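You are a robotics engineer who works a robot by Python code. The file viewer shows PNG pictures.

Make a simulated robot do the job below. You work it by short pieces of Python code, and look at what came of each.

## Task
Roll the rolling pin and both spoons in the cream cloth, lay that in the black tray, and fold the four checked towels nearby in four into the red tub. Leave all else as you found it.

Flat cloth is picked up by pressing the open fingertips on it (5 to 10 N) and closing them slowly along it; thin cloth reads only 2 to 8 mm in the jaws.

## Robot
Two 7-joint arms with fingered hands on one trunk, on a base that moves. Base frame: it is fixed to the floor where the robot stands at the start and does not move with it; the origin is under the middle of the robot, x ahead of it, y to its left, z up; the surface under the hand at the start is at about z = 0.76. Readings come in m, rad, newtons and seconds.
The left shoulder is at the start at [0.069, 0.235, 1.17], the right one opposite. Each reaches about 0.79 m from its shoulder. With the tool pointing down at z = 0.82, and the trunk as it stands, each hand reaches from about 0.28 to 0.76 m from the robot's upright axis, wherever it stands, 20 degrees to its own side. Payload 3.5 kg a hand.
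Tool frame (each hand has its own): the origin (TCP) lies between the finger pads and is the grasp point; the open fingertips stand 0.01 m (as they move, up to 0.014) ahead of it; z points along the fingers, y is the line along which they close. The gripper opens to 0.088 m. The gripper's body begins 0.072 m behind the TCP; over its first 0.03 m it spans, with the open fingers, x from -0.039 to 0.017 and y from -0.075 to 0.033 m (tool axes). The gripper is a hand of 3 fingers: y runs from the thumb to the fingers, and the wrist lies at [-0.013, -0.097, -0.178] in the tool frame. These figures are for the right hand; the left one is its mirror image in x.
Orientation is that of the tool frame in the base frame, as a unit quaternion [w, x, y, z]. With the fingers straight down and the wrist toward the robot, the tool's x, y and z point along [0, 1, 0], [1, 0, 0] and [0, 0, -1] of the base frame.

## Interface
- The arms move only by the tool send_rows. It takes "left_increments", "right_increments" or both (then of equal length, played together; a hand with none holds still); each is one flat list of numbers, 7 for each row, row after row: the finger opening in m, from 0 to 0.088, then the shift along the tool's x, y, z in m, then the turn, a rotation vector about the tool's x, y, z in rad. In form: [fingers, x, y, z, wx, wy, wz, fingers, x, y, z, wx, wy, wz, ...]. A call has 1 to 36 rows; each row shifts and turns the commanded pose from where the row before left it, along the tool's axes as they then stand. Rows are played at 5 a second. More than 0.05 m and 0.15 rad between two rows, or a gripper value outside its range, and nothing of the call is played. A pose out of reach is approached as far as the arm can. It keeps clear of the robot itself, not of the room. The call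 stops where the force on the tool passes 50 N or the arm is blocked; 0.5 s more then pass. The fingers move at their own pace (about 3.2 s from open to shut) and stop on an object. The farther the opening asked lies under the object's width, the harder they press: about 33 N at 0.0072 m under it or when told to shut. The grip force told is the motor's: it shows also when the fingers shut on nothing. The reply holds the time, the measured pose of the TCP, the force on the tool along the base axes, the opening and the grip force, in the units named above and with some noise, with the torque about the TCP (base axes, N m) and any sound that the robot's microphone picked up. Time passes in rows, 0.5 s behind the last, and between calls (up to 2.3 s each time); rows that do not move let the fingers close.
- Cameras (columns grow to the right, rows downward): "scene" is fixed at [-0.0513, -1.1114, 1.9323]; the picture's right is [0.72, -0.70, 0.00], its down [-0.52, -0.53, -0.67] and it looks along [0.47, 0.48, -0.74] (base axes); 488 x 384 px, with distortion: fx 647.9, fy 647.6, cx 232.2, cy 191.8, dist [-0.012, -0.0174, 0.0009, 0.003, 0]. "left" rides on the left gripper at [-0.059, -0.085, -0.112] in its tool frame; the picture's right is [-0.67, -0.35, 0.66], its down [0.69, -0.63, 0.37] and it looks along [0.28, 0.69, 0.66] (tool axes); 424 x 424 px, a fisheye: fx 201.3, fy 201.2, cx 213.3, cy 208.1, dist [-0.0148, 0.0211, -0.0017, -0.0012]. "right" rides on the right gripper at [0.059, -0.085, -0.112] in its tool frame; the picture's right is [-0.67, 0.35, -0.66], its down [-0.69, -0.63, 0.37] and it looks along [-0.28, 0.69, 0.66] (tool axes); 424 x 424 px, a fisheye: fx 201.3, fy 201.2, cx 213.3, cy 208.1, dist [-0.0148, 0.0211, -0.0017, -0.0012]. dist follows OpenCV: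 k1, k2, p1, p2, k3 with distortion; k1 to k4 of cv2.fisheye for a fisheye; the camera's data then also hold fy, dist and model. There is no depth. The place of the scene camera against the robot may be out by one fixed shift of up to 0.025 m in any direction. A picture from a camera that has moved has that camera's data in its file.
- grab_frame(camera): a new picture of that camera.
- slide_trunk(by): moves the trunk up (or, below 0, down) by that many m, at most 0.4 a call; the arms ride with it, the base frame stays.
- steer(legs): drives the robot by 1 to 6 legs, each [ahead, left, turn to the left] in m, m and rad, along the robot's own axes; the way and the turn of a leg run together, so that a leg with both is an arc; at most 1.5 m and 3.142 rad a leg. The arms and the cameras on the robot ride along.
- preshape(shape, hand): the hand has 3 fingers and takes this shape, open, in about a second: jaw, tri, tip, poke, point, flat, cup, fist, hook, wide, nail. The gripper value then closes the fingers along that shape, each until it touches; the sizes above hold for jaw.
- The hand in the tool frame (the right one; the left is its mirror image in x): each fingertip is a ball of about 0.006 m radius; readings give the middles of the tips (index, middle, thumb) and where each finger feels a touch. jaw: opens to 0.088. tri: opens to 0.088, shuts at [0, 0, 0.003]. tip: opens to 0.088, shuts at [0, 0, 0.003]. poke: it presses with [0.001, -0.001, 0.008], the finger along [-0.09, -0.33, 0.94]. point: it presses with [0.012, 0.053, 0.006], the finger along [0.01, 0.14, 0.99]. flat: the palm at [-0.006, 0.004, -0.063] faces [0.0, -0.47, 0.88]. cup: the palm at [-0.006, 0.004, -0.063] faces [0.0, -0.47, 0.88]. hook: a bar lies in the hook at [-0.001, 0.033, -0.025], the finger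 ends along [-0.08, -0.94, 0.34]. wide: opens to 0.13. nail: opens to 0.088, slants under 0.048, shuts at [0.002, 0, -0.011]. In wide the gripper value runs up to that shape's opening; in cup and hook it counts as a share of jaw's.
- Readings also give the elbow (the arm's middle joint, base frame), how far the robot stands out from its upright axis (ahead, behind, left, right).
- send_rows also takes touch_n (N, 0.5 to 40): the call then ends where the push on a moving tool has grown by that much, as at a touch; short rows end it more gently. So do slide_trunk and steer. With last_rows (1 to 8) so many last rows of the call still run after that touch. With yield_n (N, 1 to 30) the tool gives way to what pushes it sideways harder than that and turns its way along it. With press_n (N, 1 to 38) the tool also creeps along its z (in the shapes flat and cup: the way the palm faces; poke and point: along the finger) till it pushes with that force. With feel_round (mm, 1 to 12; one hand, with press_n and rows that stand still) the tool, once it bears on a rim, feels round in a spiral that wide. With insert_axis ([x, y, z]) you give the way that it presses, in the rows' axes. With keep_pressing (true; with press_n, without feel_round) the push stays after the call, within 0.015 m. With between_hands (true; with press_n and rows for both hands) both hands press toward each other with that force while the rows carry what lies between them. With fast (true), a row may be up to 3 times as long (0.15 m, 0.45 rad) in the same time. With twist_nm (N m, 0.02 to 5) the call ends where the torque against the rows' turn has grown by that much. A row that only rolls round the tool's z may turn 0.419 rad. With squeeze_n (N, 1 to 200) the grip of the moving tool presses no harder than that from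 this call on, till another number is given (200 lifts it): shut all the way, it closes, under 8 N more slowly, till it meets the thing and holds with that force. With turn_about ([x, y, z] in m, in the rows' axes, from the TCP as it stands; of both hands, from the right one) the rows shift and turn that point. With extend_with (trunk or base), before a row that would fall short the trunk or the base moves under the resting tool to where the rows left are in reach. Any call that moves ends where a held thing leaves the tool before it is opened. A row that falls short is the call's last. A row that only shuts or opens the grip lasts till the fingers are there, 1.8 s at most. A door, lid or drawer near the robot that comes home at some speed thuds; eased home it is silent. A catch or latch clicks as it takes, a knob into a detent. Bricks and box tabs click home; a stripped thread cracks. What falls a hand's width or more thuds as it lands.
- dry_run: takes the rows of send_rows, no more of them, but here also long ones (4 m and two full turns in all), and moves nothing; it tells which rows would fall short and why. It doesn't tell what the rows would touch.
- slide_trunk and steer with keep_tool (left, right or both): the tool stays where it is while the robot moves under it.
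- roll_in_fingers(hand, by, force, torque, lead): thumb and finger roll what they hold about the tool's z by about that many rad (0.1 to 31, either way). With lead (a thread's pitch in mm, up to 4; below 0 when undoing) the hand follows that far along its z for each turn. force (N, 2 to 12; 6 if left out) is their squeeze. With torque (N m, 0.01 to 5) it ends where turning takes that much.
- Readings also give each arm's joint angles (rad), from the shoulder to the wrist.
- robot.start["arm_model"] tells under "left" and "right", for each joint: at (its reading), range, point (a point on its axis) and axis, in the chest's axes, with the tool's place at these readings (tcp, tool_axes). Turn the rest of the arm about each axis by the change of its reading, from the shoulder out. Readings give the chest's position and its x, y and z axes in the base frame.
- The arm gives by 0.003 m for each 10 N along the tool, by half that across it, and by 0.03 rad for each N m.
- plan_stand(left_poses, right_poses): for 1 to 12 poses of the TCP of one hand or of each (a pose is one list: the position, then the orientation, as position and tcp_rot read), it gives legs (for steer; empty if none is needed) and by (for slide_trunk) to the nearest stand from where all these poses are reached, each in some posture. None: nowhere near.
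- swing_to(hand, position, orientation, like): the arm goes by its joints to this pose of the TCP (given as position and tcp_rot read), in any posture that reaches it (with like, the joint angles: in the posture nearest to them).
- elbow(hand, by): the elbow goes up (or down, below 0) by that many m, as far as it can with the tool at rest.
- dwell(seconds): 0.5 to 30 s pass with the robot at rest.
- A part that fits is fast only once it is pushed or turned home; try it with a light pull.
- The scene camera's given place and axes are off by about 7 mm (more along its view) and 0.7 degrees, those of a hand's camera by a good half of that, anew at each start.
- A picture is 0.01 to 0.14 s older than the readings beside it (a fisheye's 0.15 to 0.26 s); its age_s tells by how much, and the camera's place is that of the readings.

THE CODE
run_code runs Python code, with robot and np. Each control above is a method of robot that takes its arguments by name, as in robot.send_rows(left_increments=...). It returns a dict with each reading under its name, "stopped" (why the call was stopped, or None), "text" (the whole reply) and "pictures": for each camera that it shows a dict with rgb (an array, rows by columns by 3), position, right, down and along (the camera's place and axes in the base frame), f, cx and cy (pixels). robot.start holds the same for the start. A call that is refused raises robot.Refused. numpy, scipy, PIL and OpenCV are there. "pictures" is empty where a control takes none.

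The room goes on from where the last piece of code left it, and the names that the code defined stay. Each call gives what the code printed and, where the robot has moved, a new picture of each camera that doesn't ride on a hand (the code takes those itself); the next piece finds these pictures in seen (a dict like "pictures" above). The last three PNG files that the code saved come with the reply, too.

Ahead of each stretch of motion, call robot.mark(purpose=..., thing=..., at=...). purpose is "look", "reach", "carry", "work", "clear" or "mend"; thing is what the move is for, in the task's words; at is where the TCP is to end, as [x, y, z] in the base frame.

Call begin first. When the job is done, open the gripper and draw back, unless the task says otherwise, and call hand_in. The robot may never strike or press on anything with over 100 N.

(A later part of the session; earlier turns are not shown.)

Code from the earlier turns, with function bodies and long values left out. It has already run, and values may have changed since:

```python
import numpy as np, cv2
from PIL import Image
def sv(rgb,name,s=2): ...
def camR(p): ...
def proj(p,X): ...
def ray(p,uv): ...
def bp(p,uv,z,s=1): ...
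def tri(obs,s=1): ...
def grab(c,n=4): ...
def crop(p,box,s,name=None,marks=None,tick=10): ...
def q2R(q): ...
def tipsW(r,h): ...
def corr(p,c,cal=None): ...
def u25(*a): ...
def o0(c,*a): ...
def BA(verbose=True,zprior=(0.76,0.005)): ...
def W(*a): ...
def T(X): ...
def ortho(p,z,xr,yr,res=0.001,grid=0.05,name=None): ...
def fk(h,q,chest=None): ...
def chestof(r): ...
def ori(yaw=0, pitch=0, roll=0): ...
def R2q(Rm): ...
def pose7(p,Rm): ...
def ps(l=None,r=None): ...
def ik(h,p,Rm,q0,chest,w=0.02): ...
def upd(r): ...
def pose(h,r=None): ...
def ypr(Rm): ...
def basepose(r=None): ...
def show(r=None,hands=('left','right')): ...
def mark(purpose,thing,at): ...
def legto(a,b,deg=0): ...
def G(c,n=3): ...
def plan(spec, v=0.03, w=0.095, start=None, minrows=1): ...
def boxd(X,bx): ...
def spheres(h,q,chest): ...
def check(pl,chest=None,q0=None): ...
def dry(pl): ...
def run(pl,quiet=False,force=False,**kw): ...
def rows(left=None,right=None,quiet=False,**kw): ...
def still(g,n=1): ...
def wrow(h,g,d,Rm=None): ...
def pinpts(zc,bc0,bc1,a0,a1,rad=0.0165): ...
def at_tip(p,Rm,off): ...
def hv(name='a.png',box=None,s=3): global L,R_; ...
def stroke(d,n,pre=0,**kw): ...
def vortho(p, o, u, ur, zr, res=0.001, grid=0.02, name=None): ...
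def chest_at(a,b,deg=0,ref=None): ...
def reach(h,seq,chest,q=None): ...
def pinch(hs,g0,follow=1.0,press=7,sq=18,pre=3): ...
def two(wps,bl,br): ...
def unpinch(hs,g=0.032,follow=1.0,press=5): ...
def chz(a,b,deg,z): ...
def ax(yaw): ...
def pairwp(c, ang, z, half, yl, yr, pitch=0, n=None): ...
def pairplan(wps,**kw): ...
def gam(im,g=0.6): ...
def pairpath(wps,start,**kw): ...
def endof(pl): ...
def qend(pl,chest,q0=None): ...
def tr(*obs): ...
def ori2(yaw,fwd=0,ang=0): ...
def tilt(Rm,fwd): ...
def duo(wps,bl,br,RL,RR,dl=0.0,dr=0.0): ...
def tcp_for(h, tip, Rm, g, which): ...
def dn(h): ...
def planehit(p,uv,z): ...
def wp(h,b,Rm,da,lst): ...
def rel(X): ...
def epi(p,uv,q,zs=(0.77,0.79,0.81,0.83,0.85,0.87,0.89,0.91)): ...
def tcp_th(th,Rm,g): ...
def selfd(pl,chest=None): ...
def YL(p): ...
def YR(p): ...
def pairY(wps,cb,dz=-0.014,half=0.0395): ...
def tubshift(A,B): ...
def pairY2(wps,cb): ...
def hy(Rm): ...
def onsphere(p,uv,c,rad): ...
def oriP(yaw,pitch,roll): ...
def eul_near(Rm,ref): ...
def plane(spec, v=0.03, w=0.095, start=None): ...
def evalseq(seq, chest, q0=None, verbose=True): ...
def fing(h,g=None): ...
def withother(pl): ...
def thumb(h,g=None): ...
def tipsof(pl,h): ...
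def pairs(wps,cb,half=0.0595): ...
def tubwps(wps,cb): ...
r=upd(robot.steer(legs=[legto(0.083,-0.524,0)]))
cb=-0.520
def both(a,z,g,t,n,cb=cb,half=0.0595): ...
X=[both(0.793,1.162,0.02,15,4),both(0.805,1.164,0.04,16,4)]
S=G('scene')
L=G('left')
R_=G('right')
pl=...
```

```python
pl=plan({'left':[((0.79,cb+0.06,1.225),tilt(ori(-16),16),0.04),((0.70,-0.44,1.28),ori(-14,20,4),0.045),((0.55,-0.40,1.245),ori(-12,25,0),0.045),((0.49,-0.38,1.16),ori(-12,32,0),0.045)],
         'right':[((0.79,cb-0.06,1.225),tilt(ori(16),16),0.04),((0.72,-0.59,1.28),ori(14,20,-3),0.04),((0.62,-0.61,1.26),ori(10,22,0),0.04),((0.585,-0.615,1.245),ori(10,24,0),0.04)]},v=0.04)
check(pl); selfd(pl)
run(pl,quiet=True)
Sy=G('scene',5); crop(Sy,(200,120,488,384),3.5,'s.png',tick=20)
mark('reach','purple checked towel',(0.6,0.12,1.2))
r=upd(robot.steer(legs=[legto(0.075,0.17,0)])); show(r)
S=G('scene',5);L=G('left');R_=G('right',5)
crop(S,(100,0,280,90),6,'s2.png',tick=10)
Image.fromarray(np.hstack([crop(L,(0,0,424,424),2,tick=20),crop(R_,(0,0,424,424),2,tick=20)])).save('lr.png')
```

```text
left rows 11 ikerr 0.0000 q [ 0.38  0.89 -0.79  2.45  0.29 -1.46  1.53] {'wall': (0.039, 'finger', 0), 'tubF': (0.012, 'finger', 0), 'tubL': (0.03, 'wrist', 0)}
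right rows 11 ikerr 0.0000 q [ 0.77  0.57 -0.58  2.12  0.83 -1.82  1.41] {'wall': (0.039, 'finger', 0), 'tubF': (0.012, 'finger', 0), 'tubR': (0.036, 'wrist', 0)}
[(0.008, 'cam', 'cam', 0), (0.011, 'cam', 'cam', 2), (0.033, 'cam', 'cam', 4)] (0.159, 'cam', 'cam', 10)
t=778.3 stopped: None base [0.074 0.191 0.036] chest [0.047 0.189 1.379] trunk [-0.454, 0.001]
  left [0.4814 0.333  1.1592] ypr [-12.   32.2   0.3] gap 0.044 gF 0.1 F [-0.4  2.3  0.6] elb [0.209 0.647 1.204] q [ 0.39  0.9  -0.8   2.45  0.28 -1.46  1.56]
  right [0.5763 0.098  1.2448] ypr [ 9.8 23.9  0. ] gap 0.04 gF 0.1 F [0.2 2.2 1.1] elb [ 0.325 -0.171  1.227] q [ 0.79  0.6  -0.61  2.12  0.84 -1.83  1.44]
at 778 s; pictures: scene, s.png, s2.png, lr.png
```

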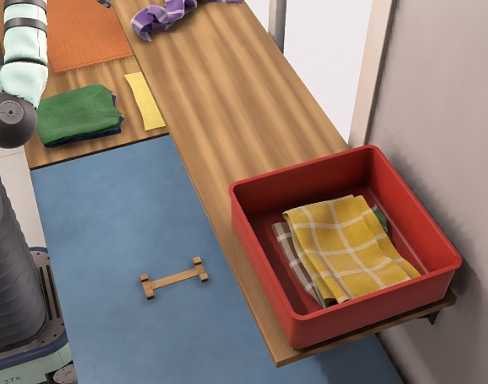

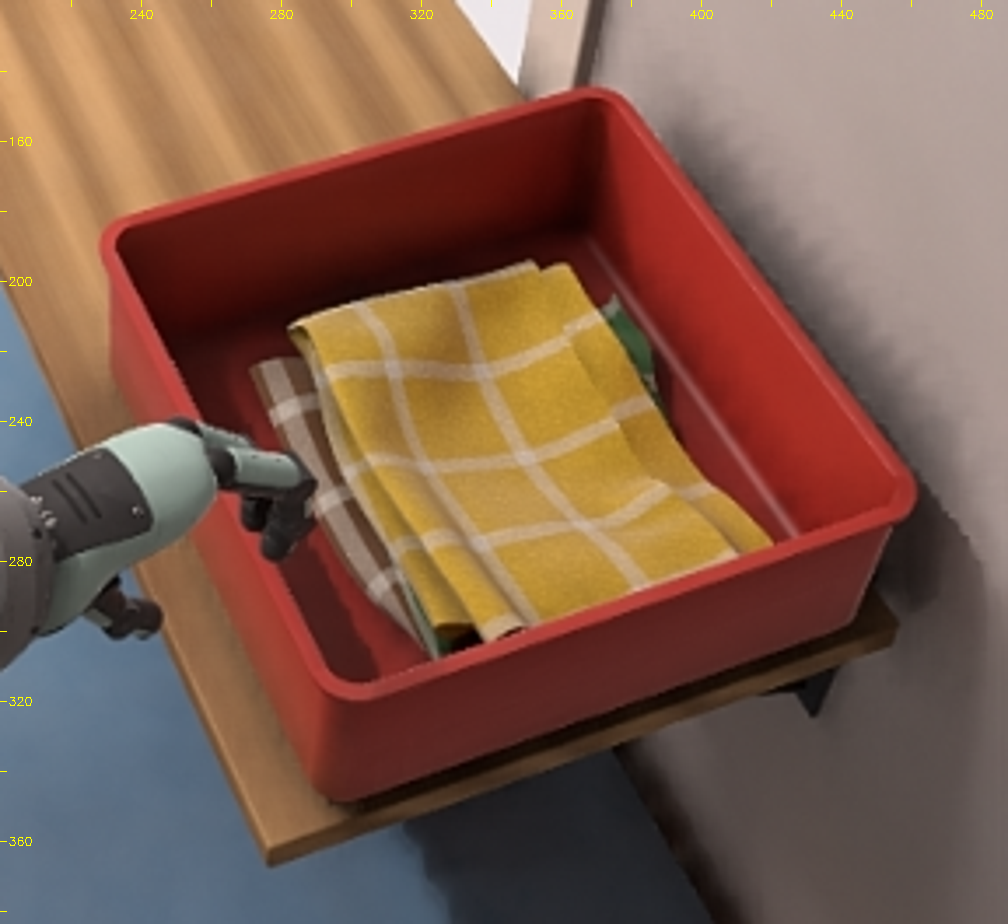

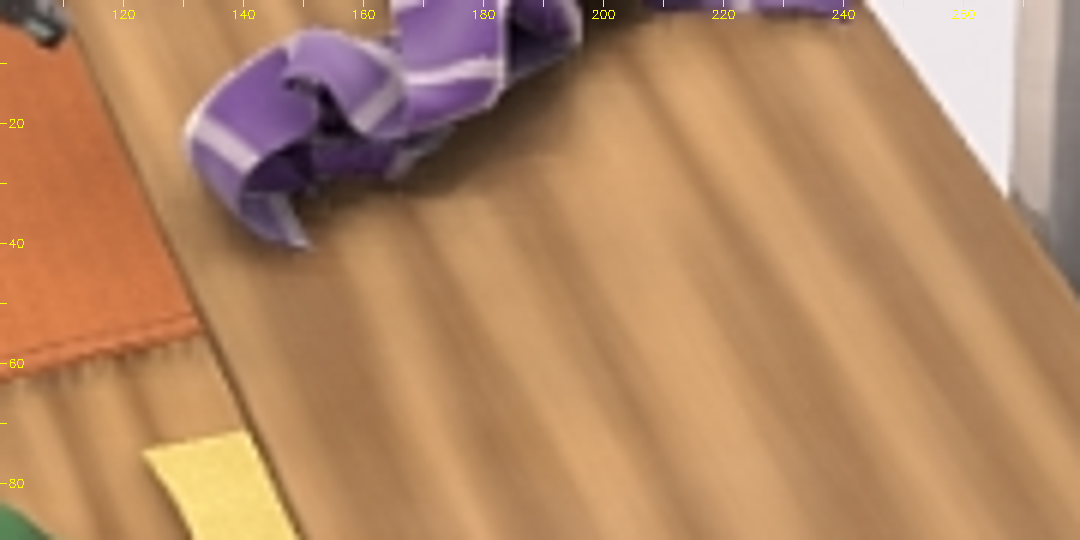

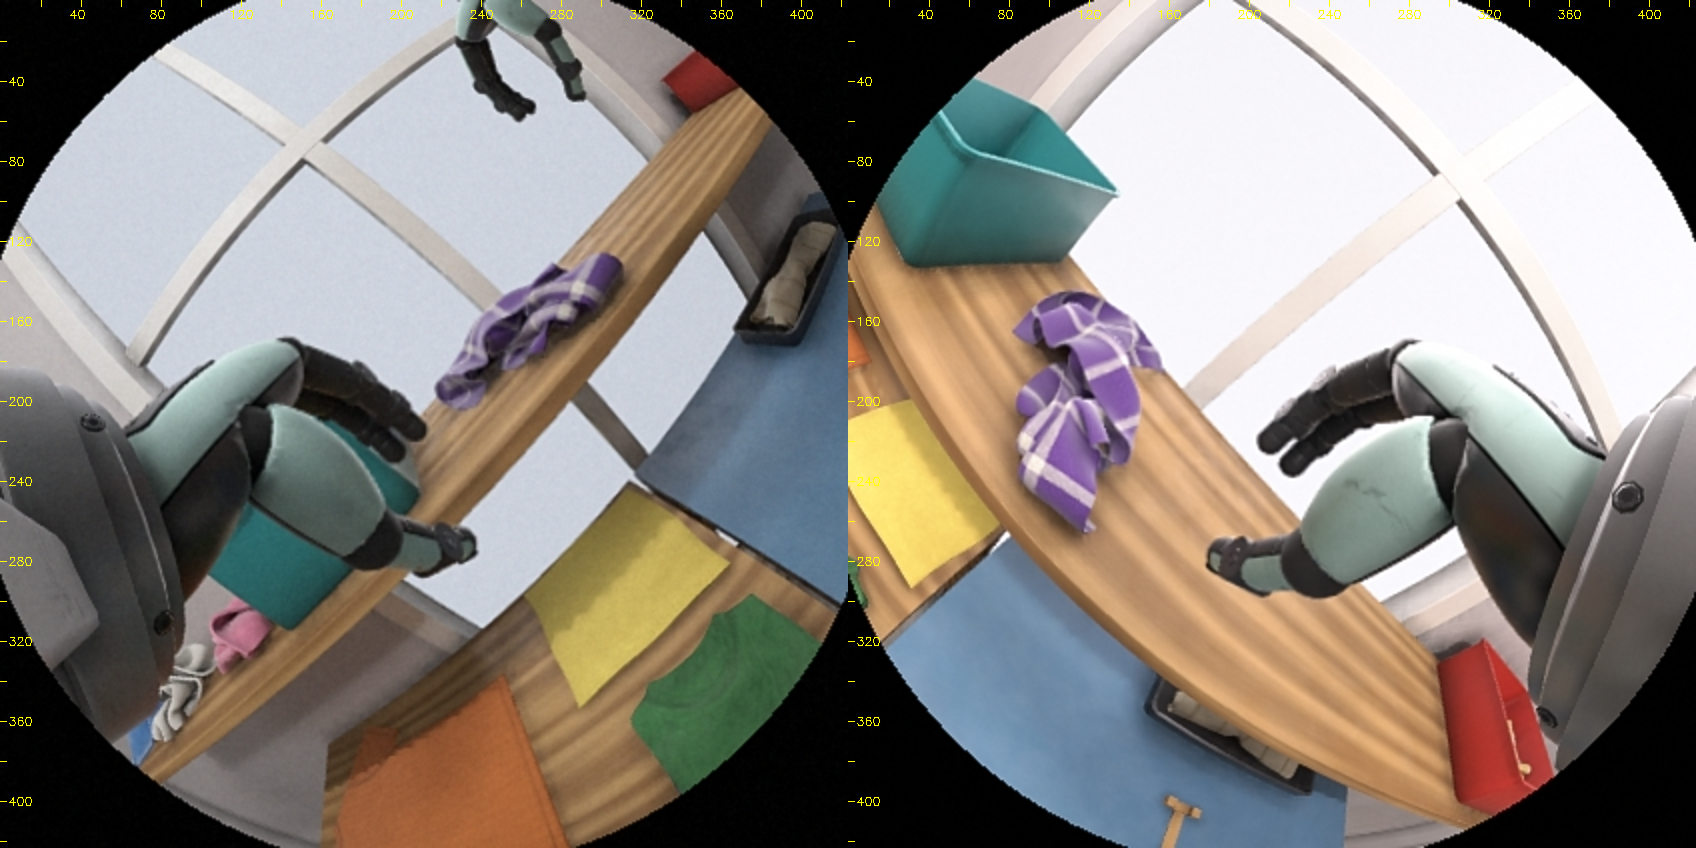

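```python
crop(R_,(70,135,170,275),7.5,'r.png',tick=10)
crop(L,(210,115,320,215),9,'l.png',tick=10)
crop(S,(122,0,202,50),14,'s.png',tick=10)
```

```text
at 778 s; pictures: r.png, l.png, s.png
```

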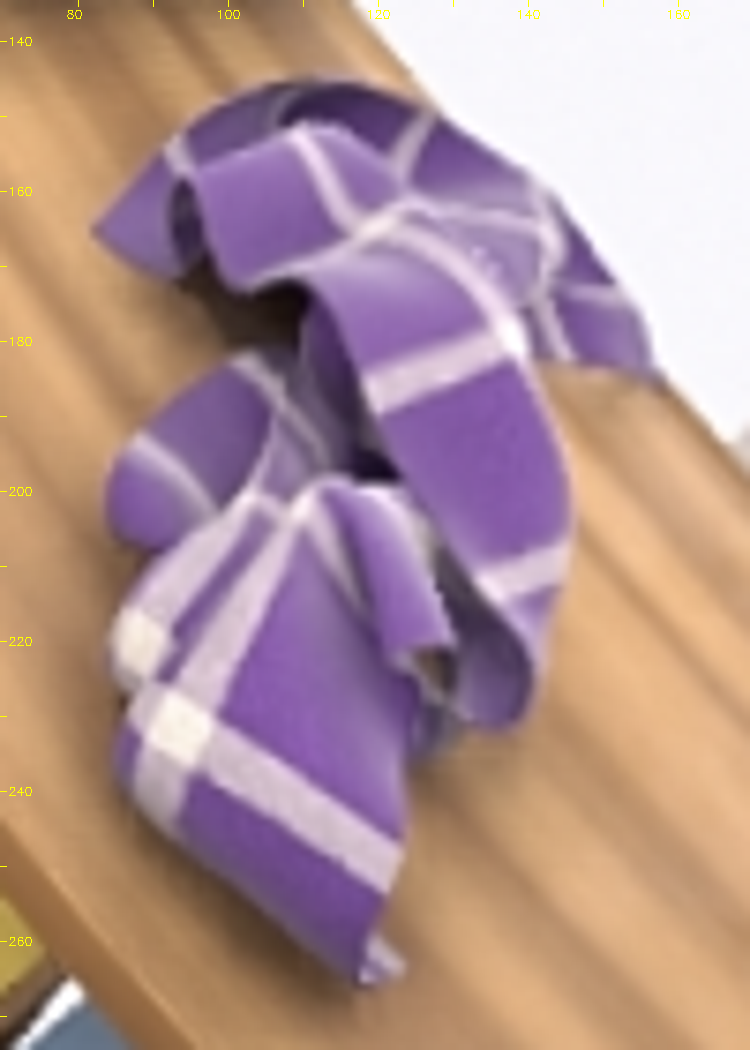

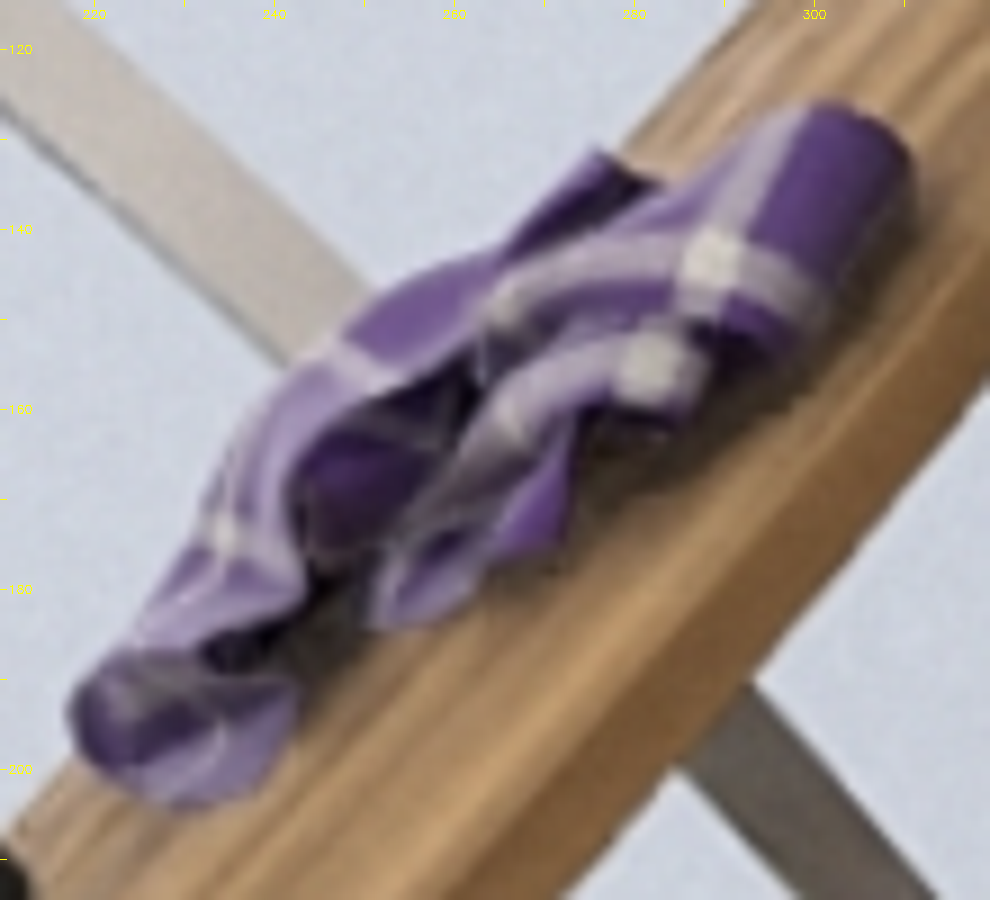

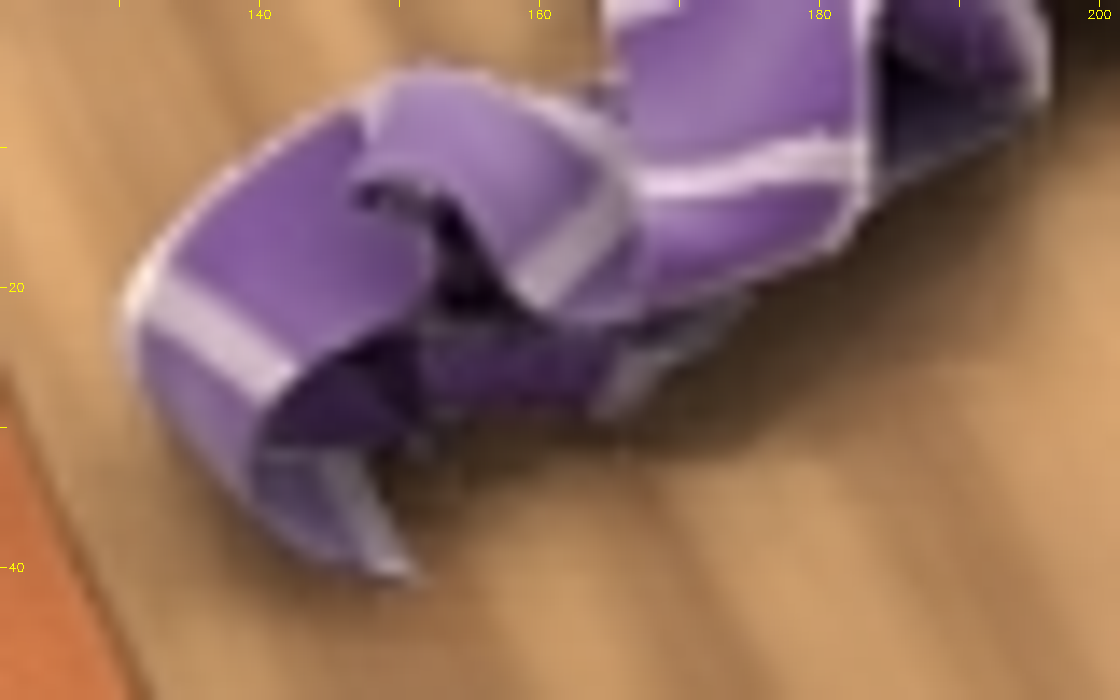

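```python
print('tip'); tr((R_,(123.5,264)),(S,(151.5,41)))
print('edge stripe'); tr((R_,(121.5,250.5)),(S,(141,27)),(L,(297.5,127)))
print('crossing'); tr((R_,(93,232)),(S,(131.5,21)),(L,(288.5,144)))
print('wall'); tr((R_,(117.5,265.5)),(S,(139,33)),(L,(310.5,133)))
print('band far', np.round(planehit(S,(145,32.5),1.101),3),np.round(planehit(S,(145,32.5),1.108),3))
print('bin',np.round(planehit(R_,(32,131),1.099),3),np.round(planehit(R_,(107,130),1.099),3))
ortho(S,1.102,(0.57,0.75),(0.08,0.26),0.0002,grid=0.02,name='o.png')
```

```text
tip
[0.6366 0.1247 1.1032] [array([ 0.1, -0. ]), array([0. , 0.1])]
edge stripe
[0.6218 0.14   1.1343] [array([-0.6, -0.8]), array([ 0.5, -0.7]), array([ 1.5, -0.3])]
crossing
[0.6101 0.178  1.1295] [array([-0.4, -0.5]), array([ 0.5, -1.1]), array([2. , 0.1])]
wall
[0.614  0.1335 1.1187] [array([-2.3, -2.7]), array([0.5, 1.9]), array([-0.6, -2.4])]
band far [0.632 0.164 1.101] [0.63  0.154 1.108]
bin [0.645 0.391 1.099] [0.859 0.391 1.099]
at 778 s; pictures: o.png
```

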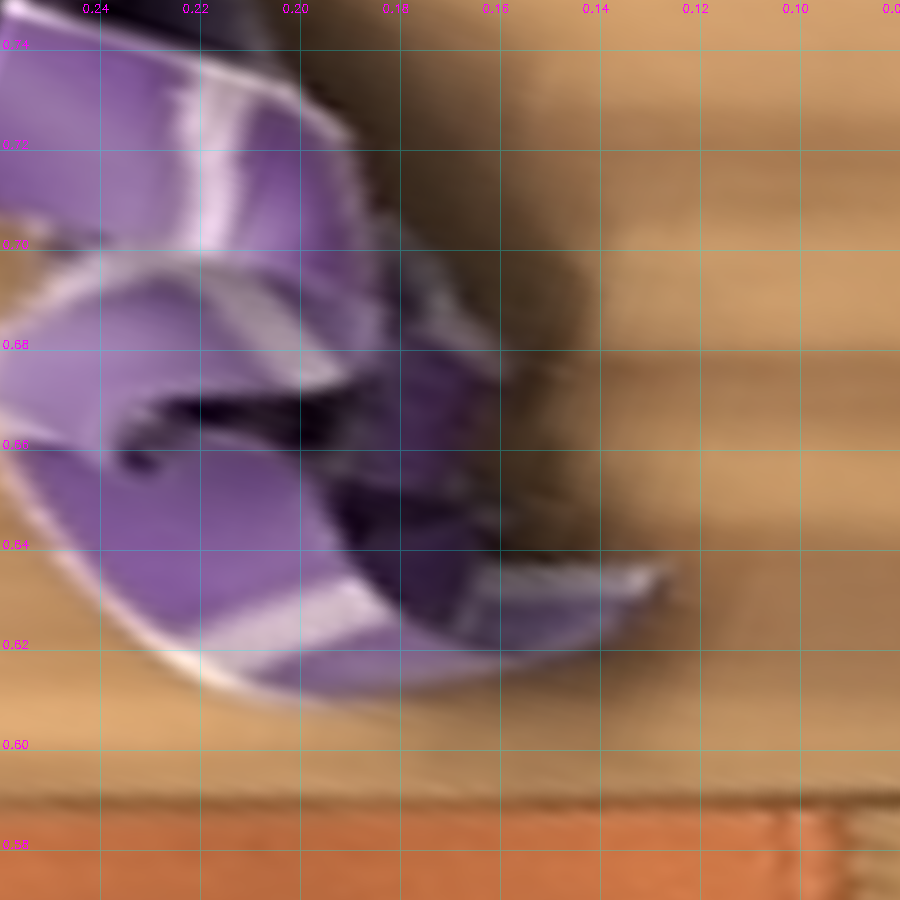

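```python
RP_=ori(0,4,56)
pl=plan({'right':[((0.60,0.085,1.19),ori(5,14,30),0.03),((0.614,0.10,1.125),RP_,0.022)]},v=0.025,w=0.11)
check(pl); selfd(withother(pl)); print(dry(pl))
pl2=plan({'right':[((0.614,0.148,1.119),RP_,0.022)]},start=endof(pl)); check(pl2)
mark('reach','purple checked towel: near corner',(0.614,0.148,1.119))
run(pl)
S=G('scene',5);L=G('left',5);R_=G('right',5)
crop(R_,(130,140,280,290),6,'r.png',tick=10)
crop(L,(250,80,360,190),8,'l.png',tick=10)
crop(S,(110,0,200,70),11,'s.png',tick=10)
```

```text
right rows 10 ikerr 0.0000 q [ 0.47  0.48 -0.35  1.59  1.32 -0.89  0.88] {'shelf': (0.034, 'finger', 10)}
[(0.172, 'hand', 'cam', 0), (0.19, 'hand', 'cam', 2), (0.218, 'hand', 'cam', 4)] (0.254, 'finger', 'cam', 10)
every row is in reach
right rows 2 ikerr 0.0000 q [ 0.46  0.27 -0.27  1.57  1.16 -0.99  0.89] {'shelf': (0.028, 'finger', 2)}
t=781.3 stopped: None base [0.074 0.191 0.036] chest [0.047 0.191 1.379] trunk [-0.454, 0.001]
  right [0.6148 0.1018 1.1252] ypr [-0.   4.2 56. ] gap 0.0208 gF 0.1 F [ 0.6 -0.9  0.4] elb [ 0.255 -0.179  1.162] q [ 0.48  0.54 -0.41  1.6   1.31 -0.82  0.91]
  > right joints allow a turn about the tool's z of: [1.745, -1.571]
at 781 s; pictures: scene, r.png, l.png, s.png
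```

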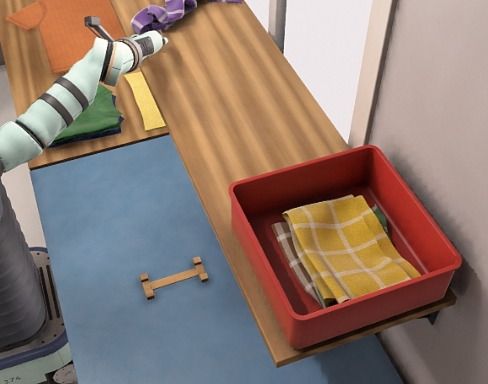

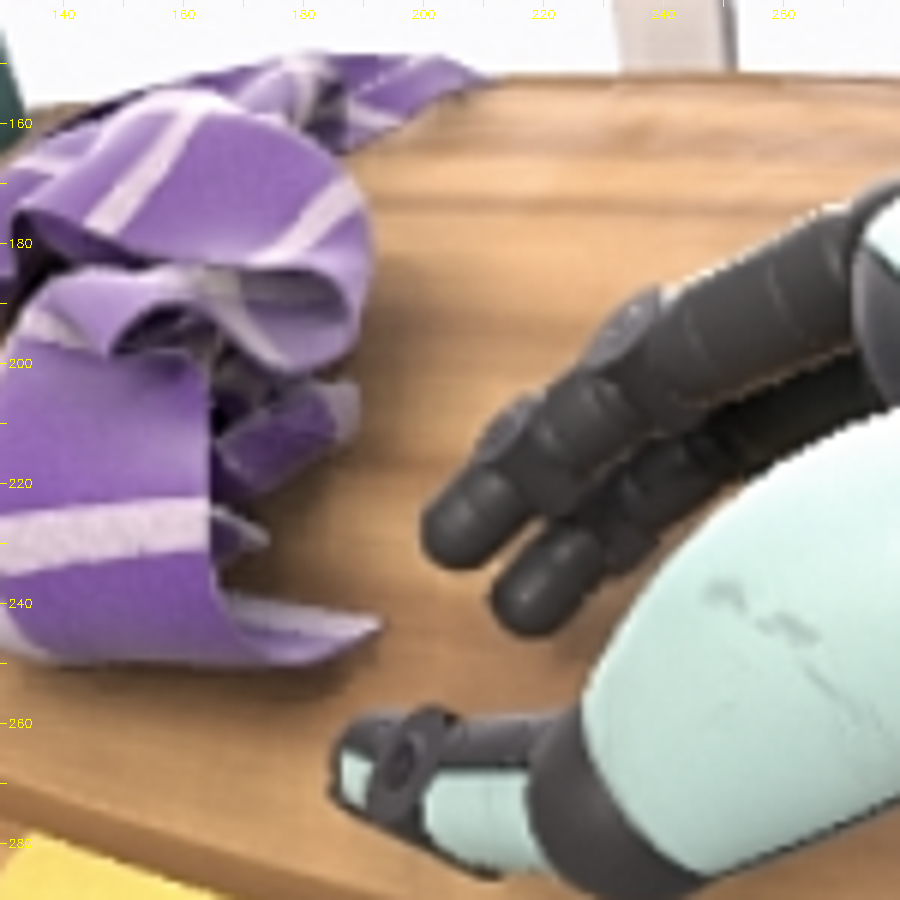

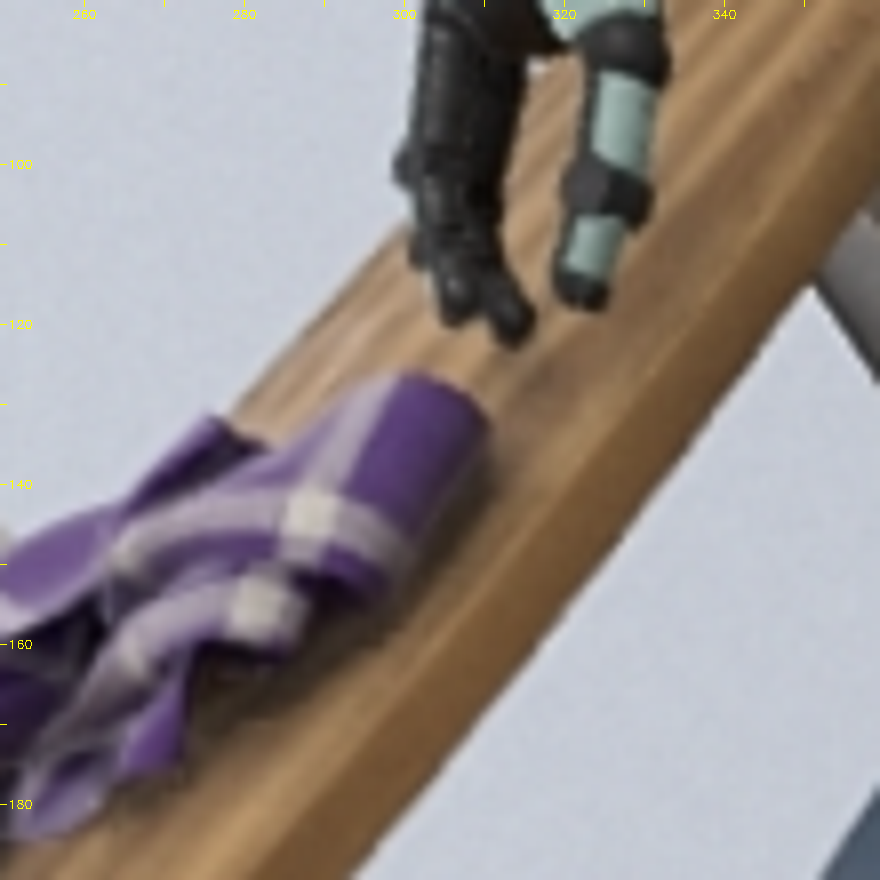

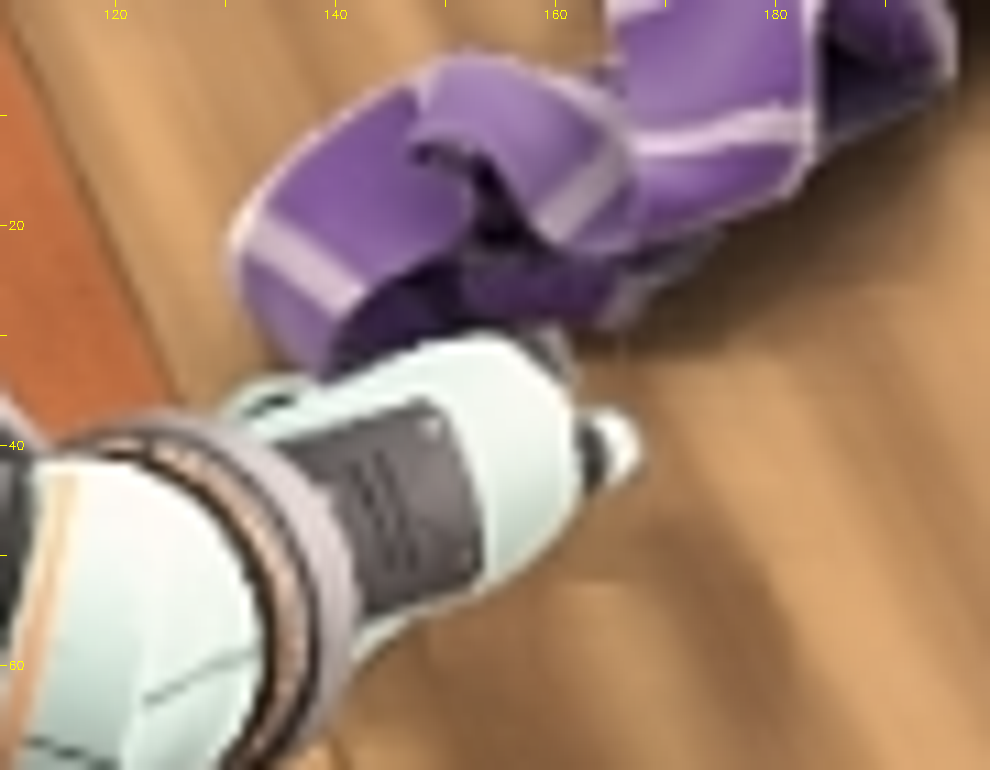

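```python
RP2=ori(0,10,54)
pl=plan({'right':[((0.615,0.125,1.119),ori(0,7,55),0.022,2),((0.616,0.147,1.117),RP2,0.020,2),((0.616,0.147,1.117),RP2,0.0,4),(None,None,0,2)]},v=0.02)
check(pl)
run(pl,squeeze_n=20)
S=G('scene',5);L=G('left',5);R_=G('right',5)
crop(R_,(130,160,280,310),6,'r.png',tick=10)
crop(L,(250,80,360,190),8,'l.png',tick=10)
```

```text
right rows 10 ikerr 0.0000 q [ 0.48  0.41 -0.44  1.58  1.1  -0.75  0.89] {'shelf': (0.031, 'finger', 3)}
t=784.5 stopped: None base [0.074 0.191 0.036] chest [0.047 0.192 1.379] trunk [-0.454, 0.001]
  right [0.6159 0.1477 1.1172] ypr [ 0.2  9.7 53.8] gap 0.0051 gF 20.3 F [-1.1 -0.5 -0.3] elb [ 0.258 -0.146  1.147] q [ 0.49  0.42 -0.45  1.6   1.09 -0.76  0.92]
  > left_mean force: [0.78, 1.75, 0.65]
  > right_mean force: [-1.29, 0.02, 0.09]
  > right joints allow a turn about the tool's z of: [1.745, -0.175]
at 785 s; pictures: scene, r.png, l.png
```

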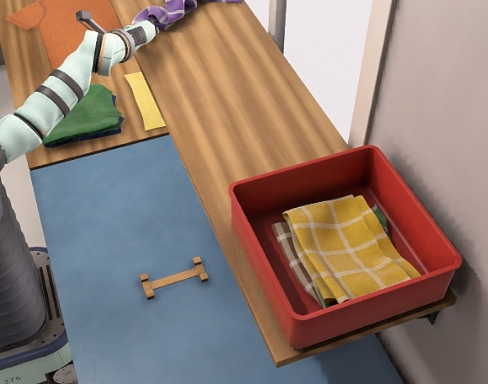

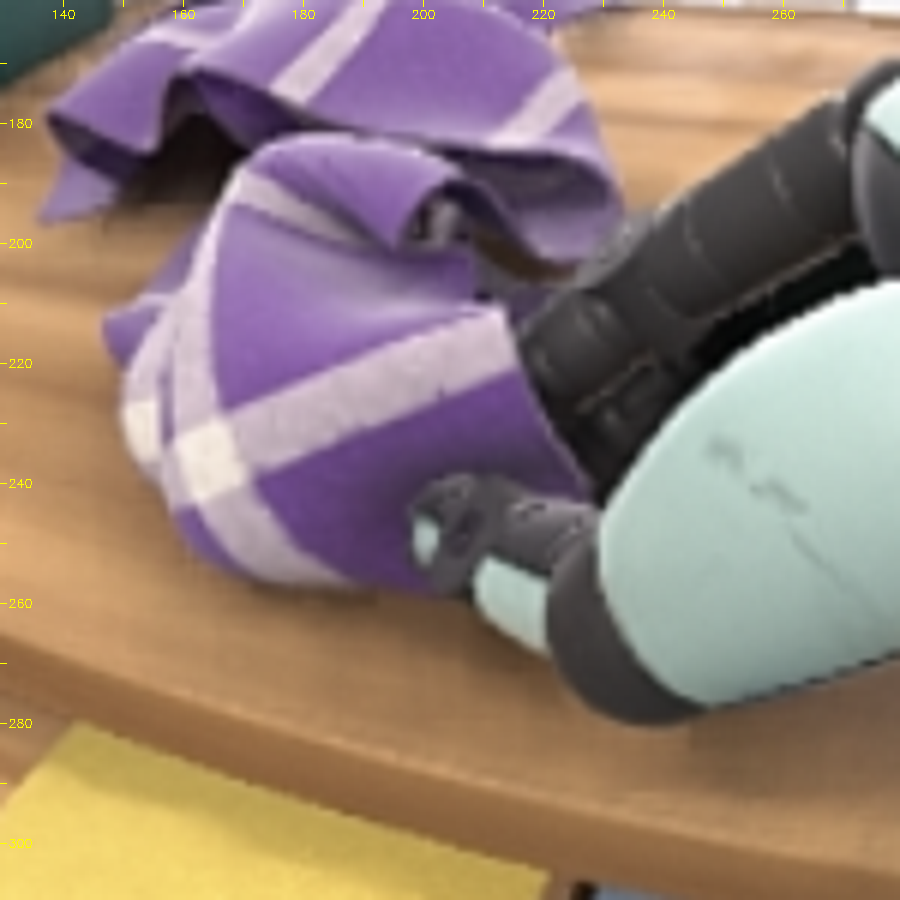

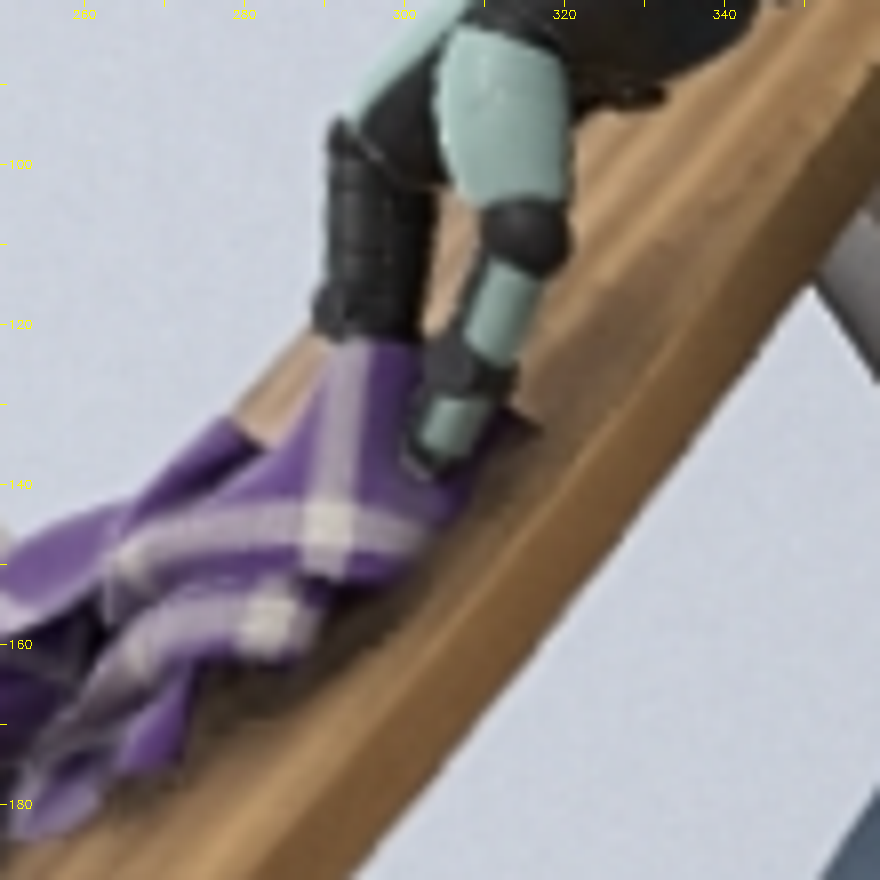

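```python
pl=plan({'right':[((0.605,0.14,1.19),ori(0,12,42),0),((0.575,0.15,1.33),ori(-2,14,15),0),((0.54,0.18,1.47),ori(-4,16,-5),0),((0.51,0.21,1.565),ori(-5,18,-12),0)]},v=0.035)
check(pl); selfd(withother(pl)); print(dry(pl))
mark('carry','purple checked towel: lifted to hang',(0.51,0.21,1.565))
run(pl)
S=G('scene');L=G('left');R_=G('right')
Image.fromarray(np.hstack([crop(L,(0,0,424,424),2,tick=20),crop(R_,(0,0,424,424),2,tick=20)])).save('lr.png')
```

```text
right rows 15 ikerr 0.0000 q [ 2.16  0.5  -1.04  1.4   2.21 -2.65  2.29] {'shelf': (0.031, 'finger', 0)}
[(0.192, 'hand', 'cam', 4), (0.194, 'hand', 'cam', 6), (0.199, 'finger', 'cam', 2)] (0.308, 'wrist', 'cam', 14)
every row is in reach
t=788.7 stopped: None base [0.074 0.191 0.036] chest [0.047 0.193 1.379] trunk [-0.454, 0.001]
  right [0.5079 0.2093 1.5644] ypr [ -5.   18.2 -11.8] gap 0.0043 gF 20.6 F [ 0.6 -0.2  0.4] elb [ 0.327 -0.026  1.611] q [ 2.25  0.54 -1.17  1.42  2.19 -2.47  2.2 ]
  > right joints allow a turn about the tool's z of: [0.873, -2.094]
at 789 s; pictures: scene, lr.png
```

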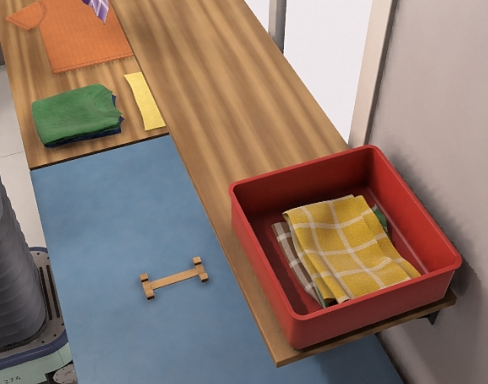

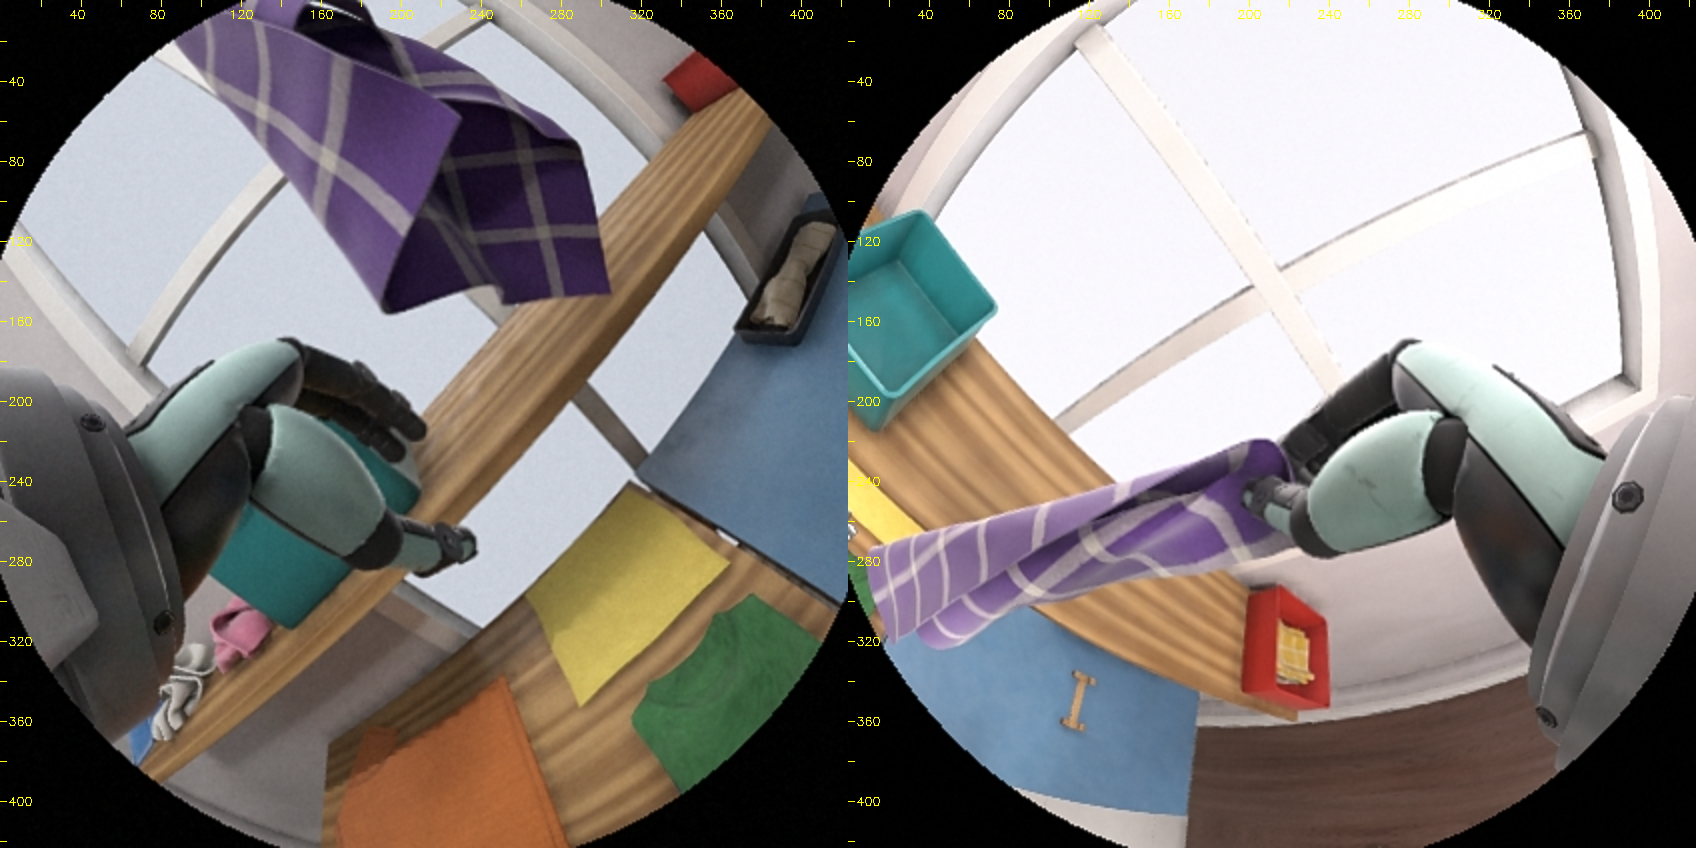

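```python
mark('carry','purple checked towel: to the table',(0.335,-0.025,1.40))
r=upd(robot.steer(legs=[legto(-0.10,-0.045,0)])); 
r=upd(robot.slide_trunk(by=-0.164)); show(r)
S=G('scene');L=G('left',5);R_=G('right',5)
crop(S,(0,0,200,240),4.2,'s.png',tick=20)
Image.fromarray(np.hstack([crop(L,(60,0,340,200),3.4,tick=20),crop(R_,(0,170,280,370),3.4,tick=20)])).save('lr.png')
```

```text
t=794.1 stopped: None base [-0.098 -0.045  0.036] chest [-0.103 -0.045  1.215] trunk [-0.29, 0.165]
  left [0.3081 0.1003 0.9962] ypr [-11.7  32.1   0.3] gap 0.044 gF 0.1 F [0.1 1.7 1.2] elb [-0.039  0.302  0.931] q [ 0.06  0.4  -0.4   2.51  0.31 -1.42  0.87]
  right [ 0.3348 -0.0254  1.4025] ypr [ -4.8  18.3 -11.9] gap 0.0043 gF 20.6 F [ 0.6 -0.2  0. ] elb [ 0.103 -0.263  1.508] q [ 2.67  0.63 -1.65  1.48  2.28 -1.97  1.97]
at 795 s; pictures: scene, s.png, lr.png
```

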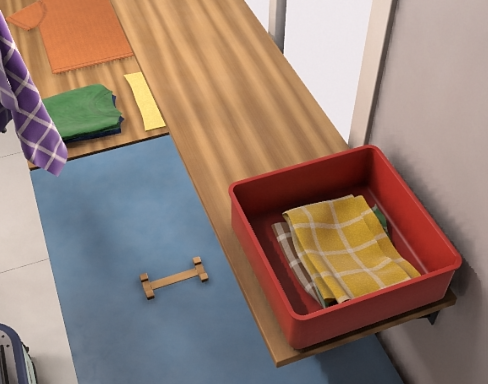

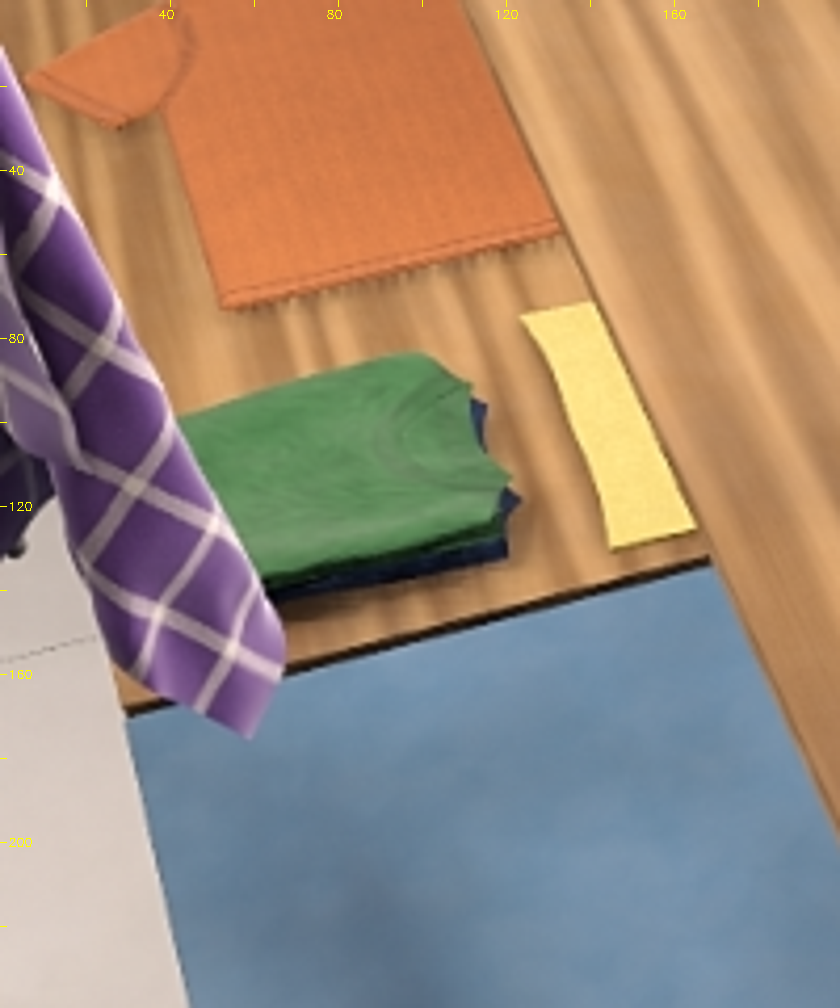

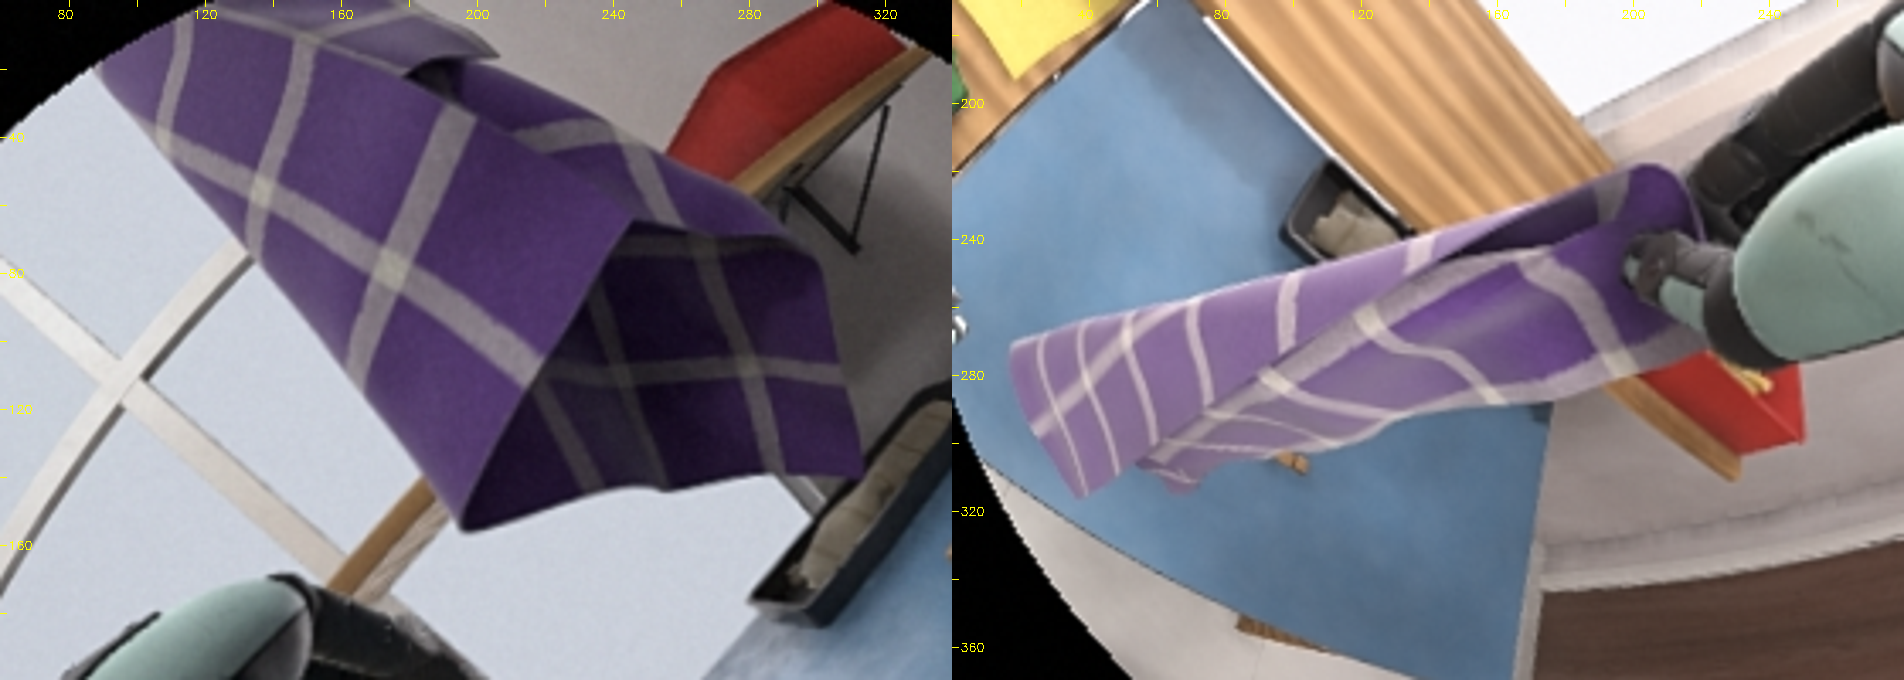

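```python
C=tr((L,(245.5,64.5)),(R_,(38.5,316)))
E1=tr((L,(196,34)),(R_,(49,309.5)))
E2=tr((L,(216,109)),(R_,(26,297)))
F=tr((L,(196,155)),(R_,(17,272)))
X=tr((L,(175,80)),(R_,(29,293)))
P=pose('right')[0]; print('dist',np.linalg.norm(C-P), np.linalg.norm(E1-C),np.linalg.norm(E2-C))
n=np.cross(E1-C,E2-C); n/=np.linalg.norm(n); print('normal',n,'e_long',(E1-C)/np.linalg.norm(E1-C),'e_short',(E2-C)/np.linalg.norm(E2-C))
print('lowest',tr((L,(313,139)),(S,(59.5,175))))
print(ori(-22,132,0).round(2))
```

```text
[ 0.2925 -0.0143  1.0684] [array([ 1.9, -2.2]), array([-0.6, -1.1])]
[ 0.3048 -0.016   1.1183] [array([ 1. , -1.4]), array([-0.4, -0.8])]
[0.3089 0.0212 1.0615] [array([ 2.6, -2.9]), array([-1.1, -1.3])]
[0.3374 0.057  1.0497] [array([ 1.3, -1.3]), array([-0.6, -0.6])]
[0.3108 0.0238 1.1015] [array([ 2. , -2.4]), array([-1. , -1.2])]
dist 0.33691623964955786 0.0513835086518704 0.03970757293817251
normal [-0.8656  0.445   0.2295] e_long [ 0.2403 -0.0329  0.9701] e_short [ 0.4131  0.8937 -0.1749]
[ 0.3786 -0.0583  0.9636] [array([ 1.5, -0. ]), array([ 0.3, -0.8])]
lowest [ 0.3786 -0.0583  0.9636]
[[ 0.37 -0.62  0.69]
 [ 0.93  0.25 -0.28]
 [ 0.    0.74  0.67]]
at 795 s; pictures: none, as the robot has not moved
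```

```python
el=(E1-C)/np.linalg.norm(E1-C); es=(E2-C)/np.linalg.norm(E2-C)
Gp=C+0.02*es+0.023*el; print(Gp)
EU=(-22,132,14)
pl=plane({'left':[((0.28,0.085,0.985),(-16,75,5),0.045),((0.277,0.025,1.005),(-22,120,12),0.045),(Gp-0.052*el,EU,0.045)]},v=0.03,w=0.125)
check(pl); print(dry(pl))
mark('reach','purple checked towel: second corner',Gp)
run(pl)
L=G('left',5);R_=G('right',5)
Image.fromarray(np.hstack([crop(L,(100,80,340,320),3.6,tick=20),crop(R_,(0,220,120,340),7.2,tick=20)])).save('lr.png')
print(proj(L,W(C)),proj(L,W(Gp)),proj(R_,W(C)))
```

```text
[0.3063 0.0028 1.0872]
left rows 15 ikerr 0.0075 q [ 0.15 -0.15 -0.45  1.29 -0.5   1.91 -0.89] {}
every row is in reach
t=799.6 stopped: None base [-0.098 -0.045  0.036] chest [-0.101 -0.045  1.214] trunk [-0.29, 0.165]
  left [0.2947 0.0036 1.0354] ypr [ 157.9   47.8 -166.1] gap 0.044 gF 0.0 F [-2.4  3.3  0.4] elb [-0.007  0.16   0.917] q [ 0.19 -0.06 -0.56  1.31 -0.39  1.94 -1.  ]
  > left joints allow a turn about the tool's z of: [4.538, -0.524]
[237.5975 213.857 ] [234.3682 225.9163] [ 37.576  314.2463]
at 800 s; pictures: scene, lr.png
```

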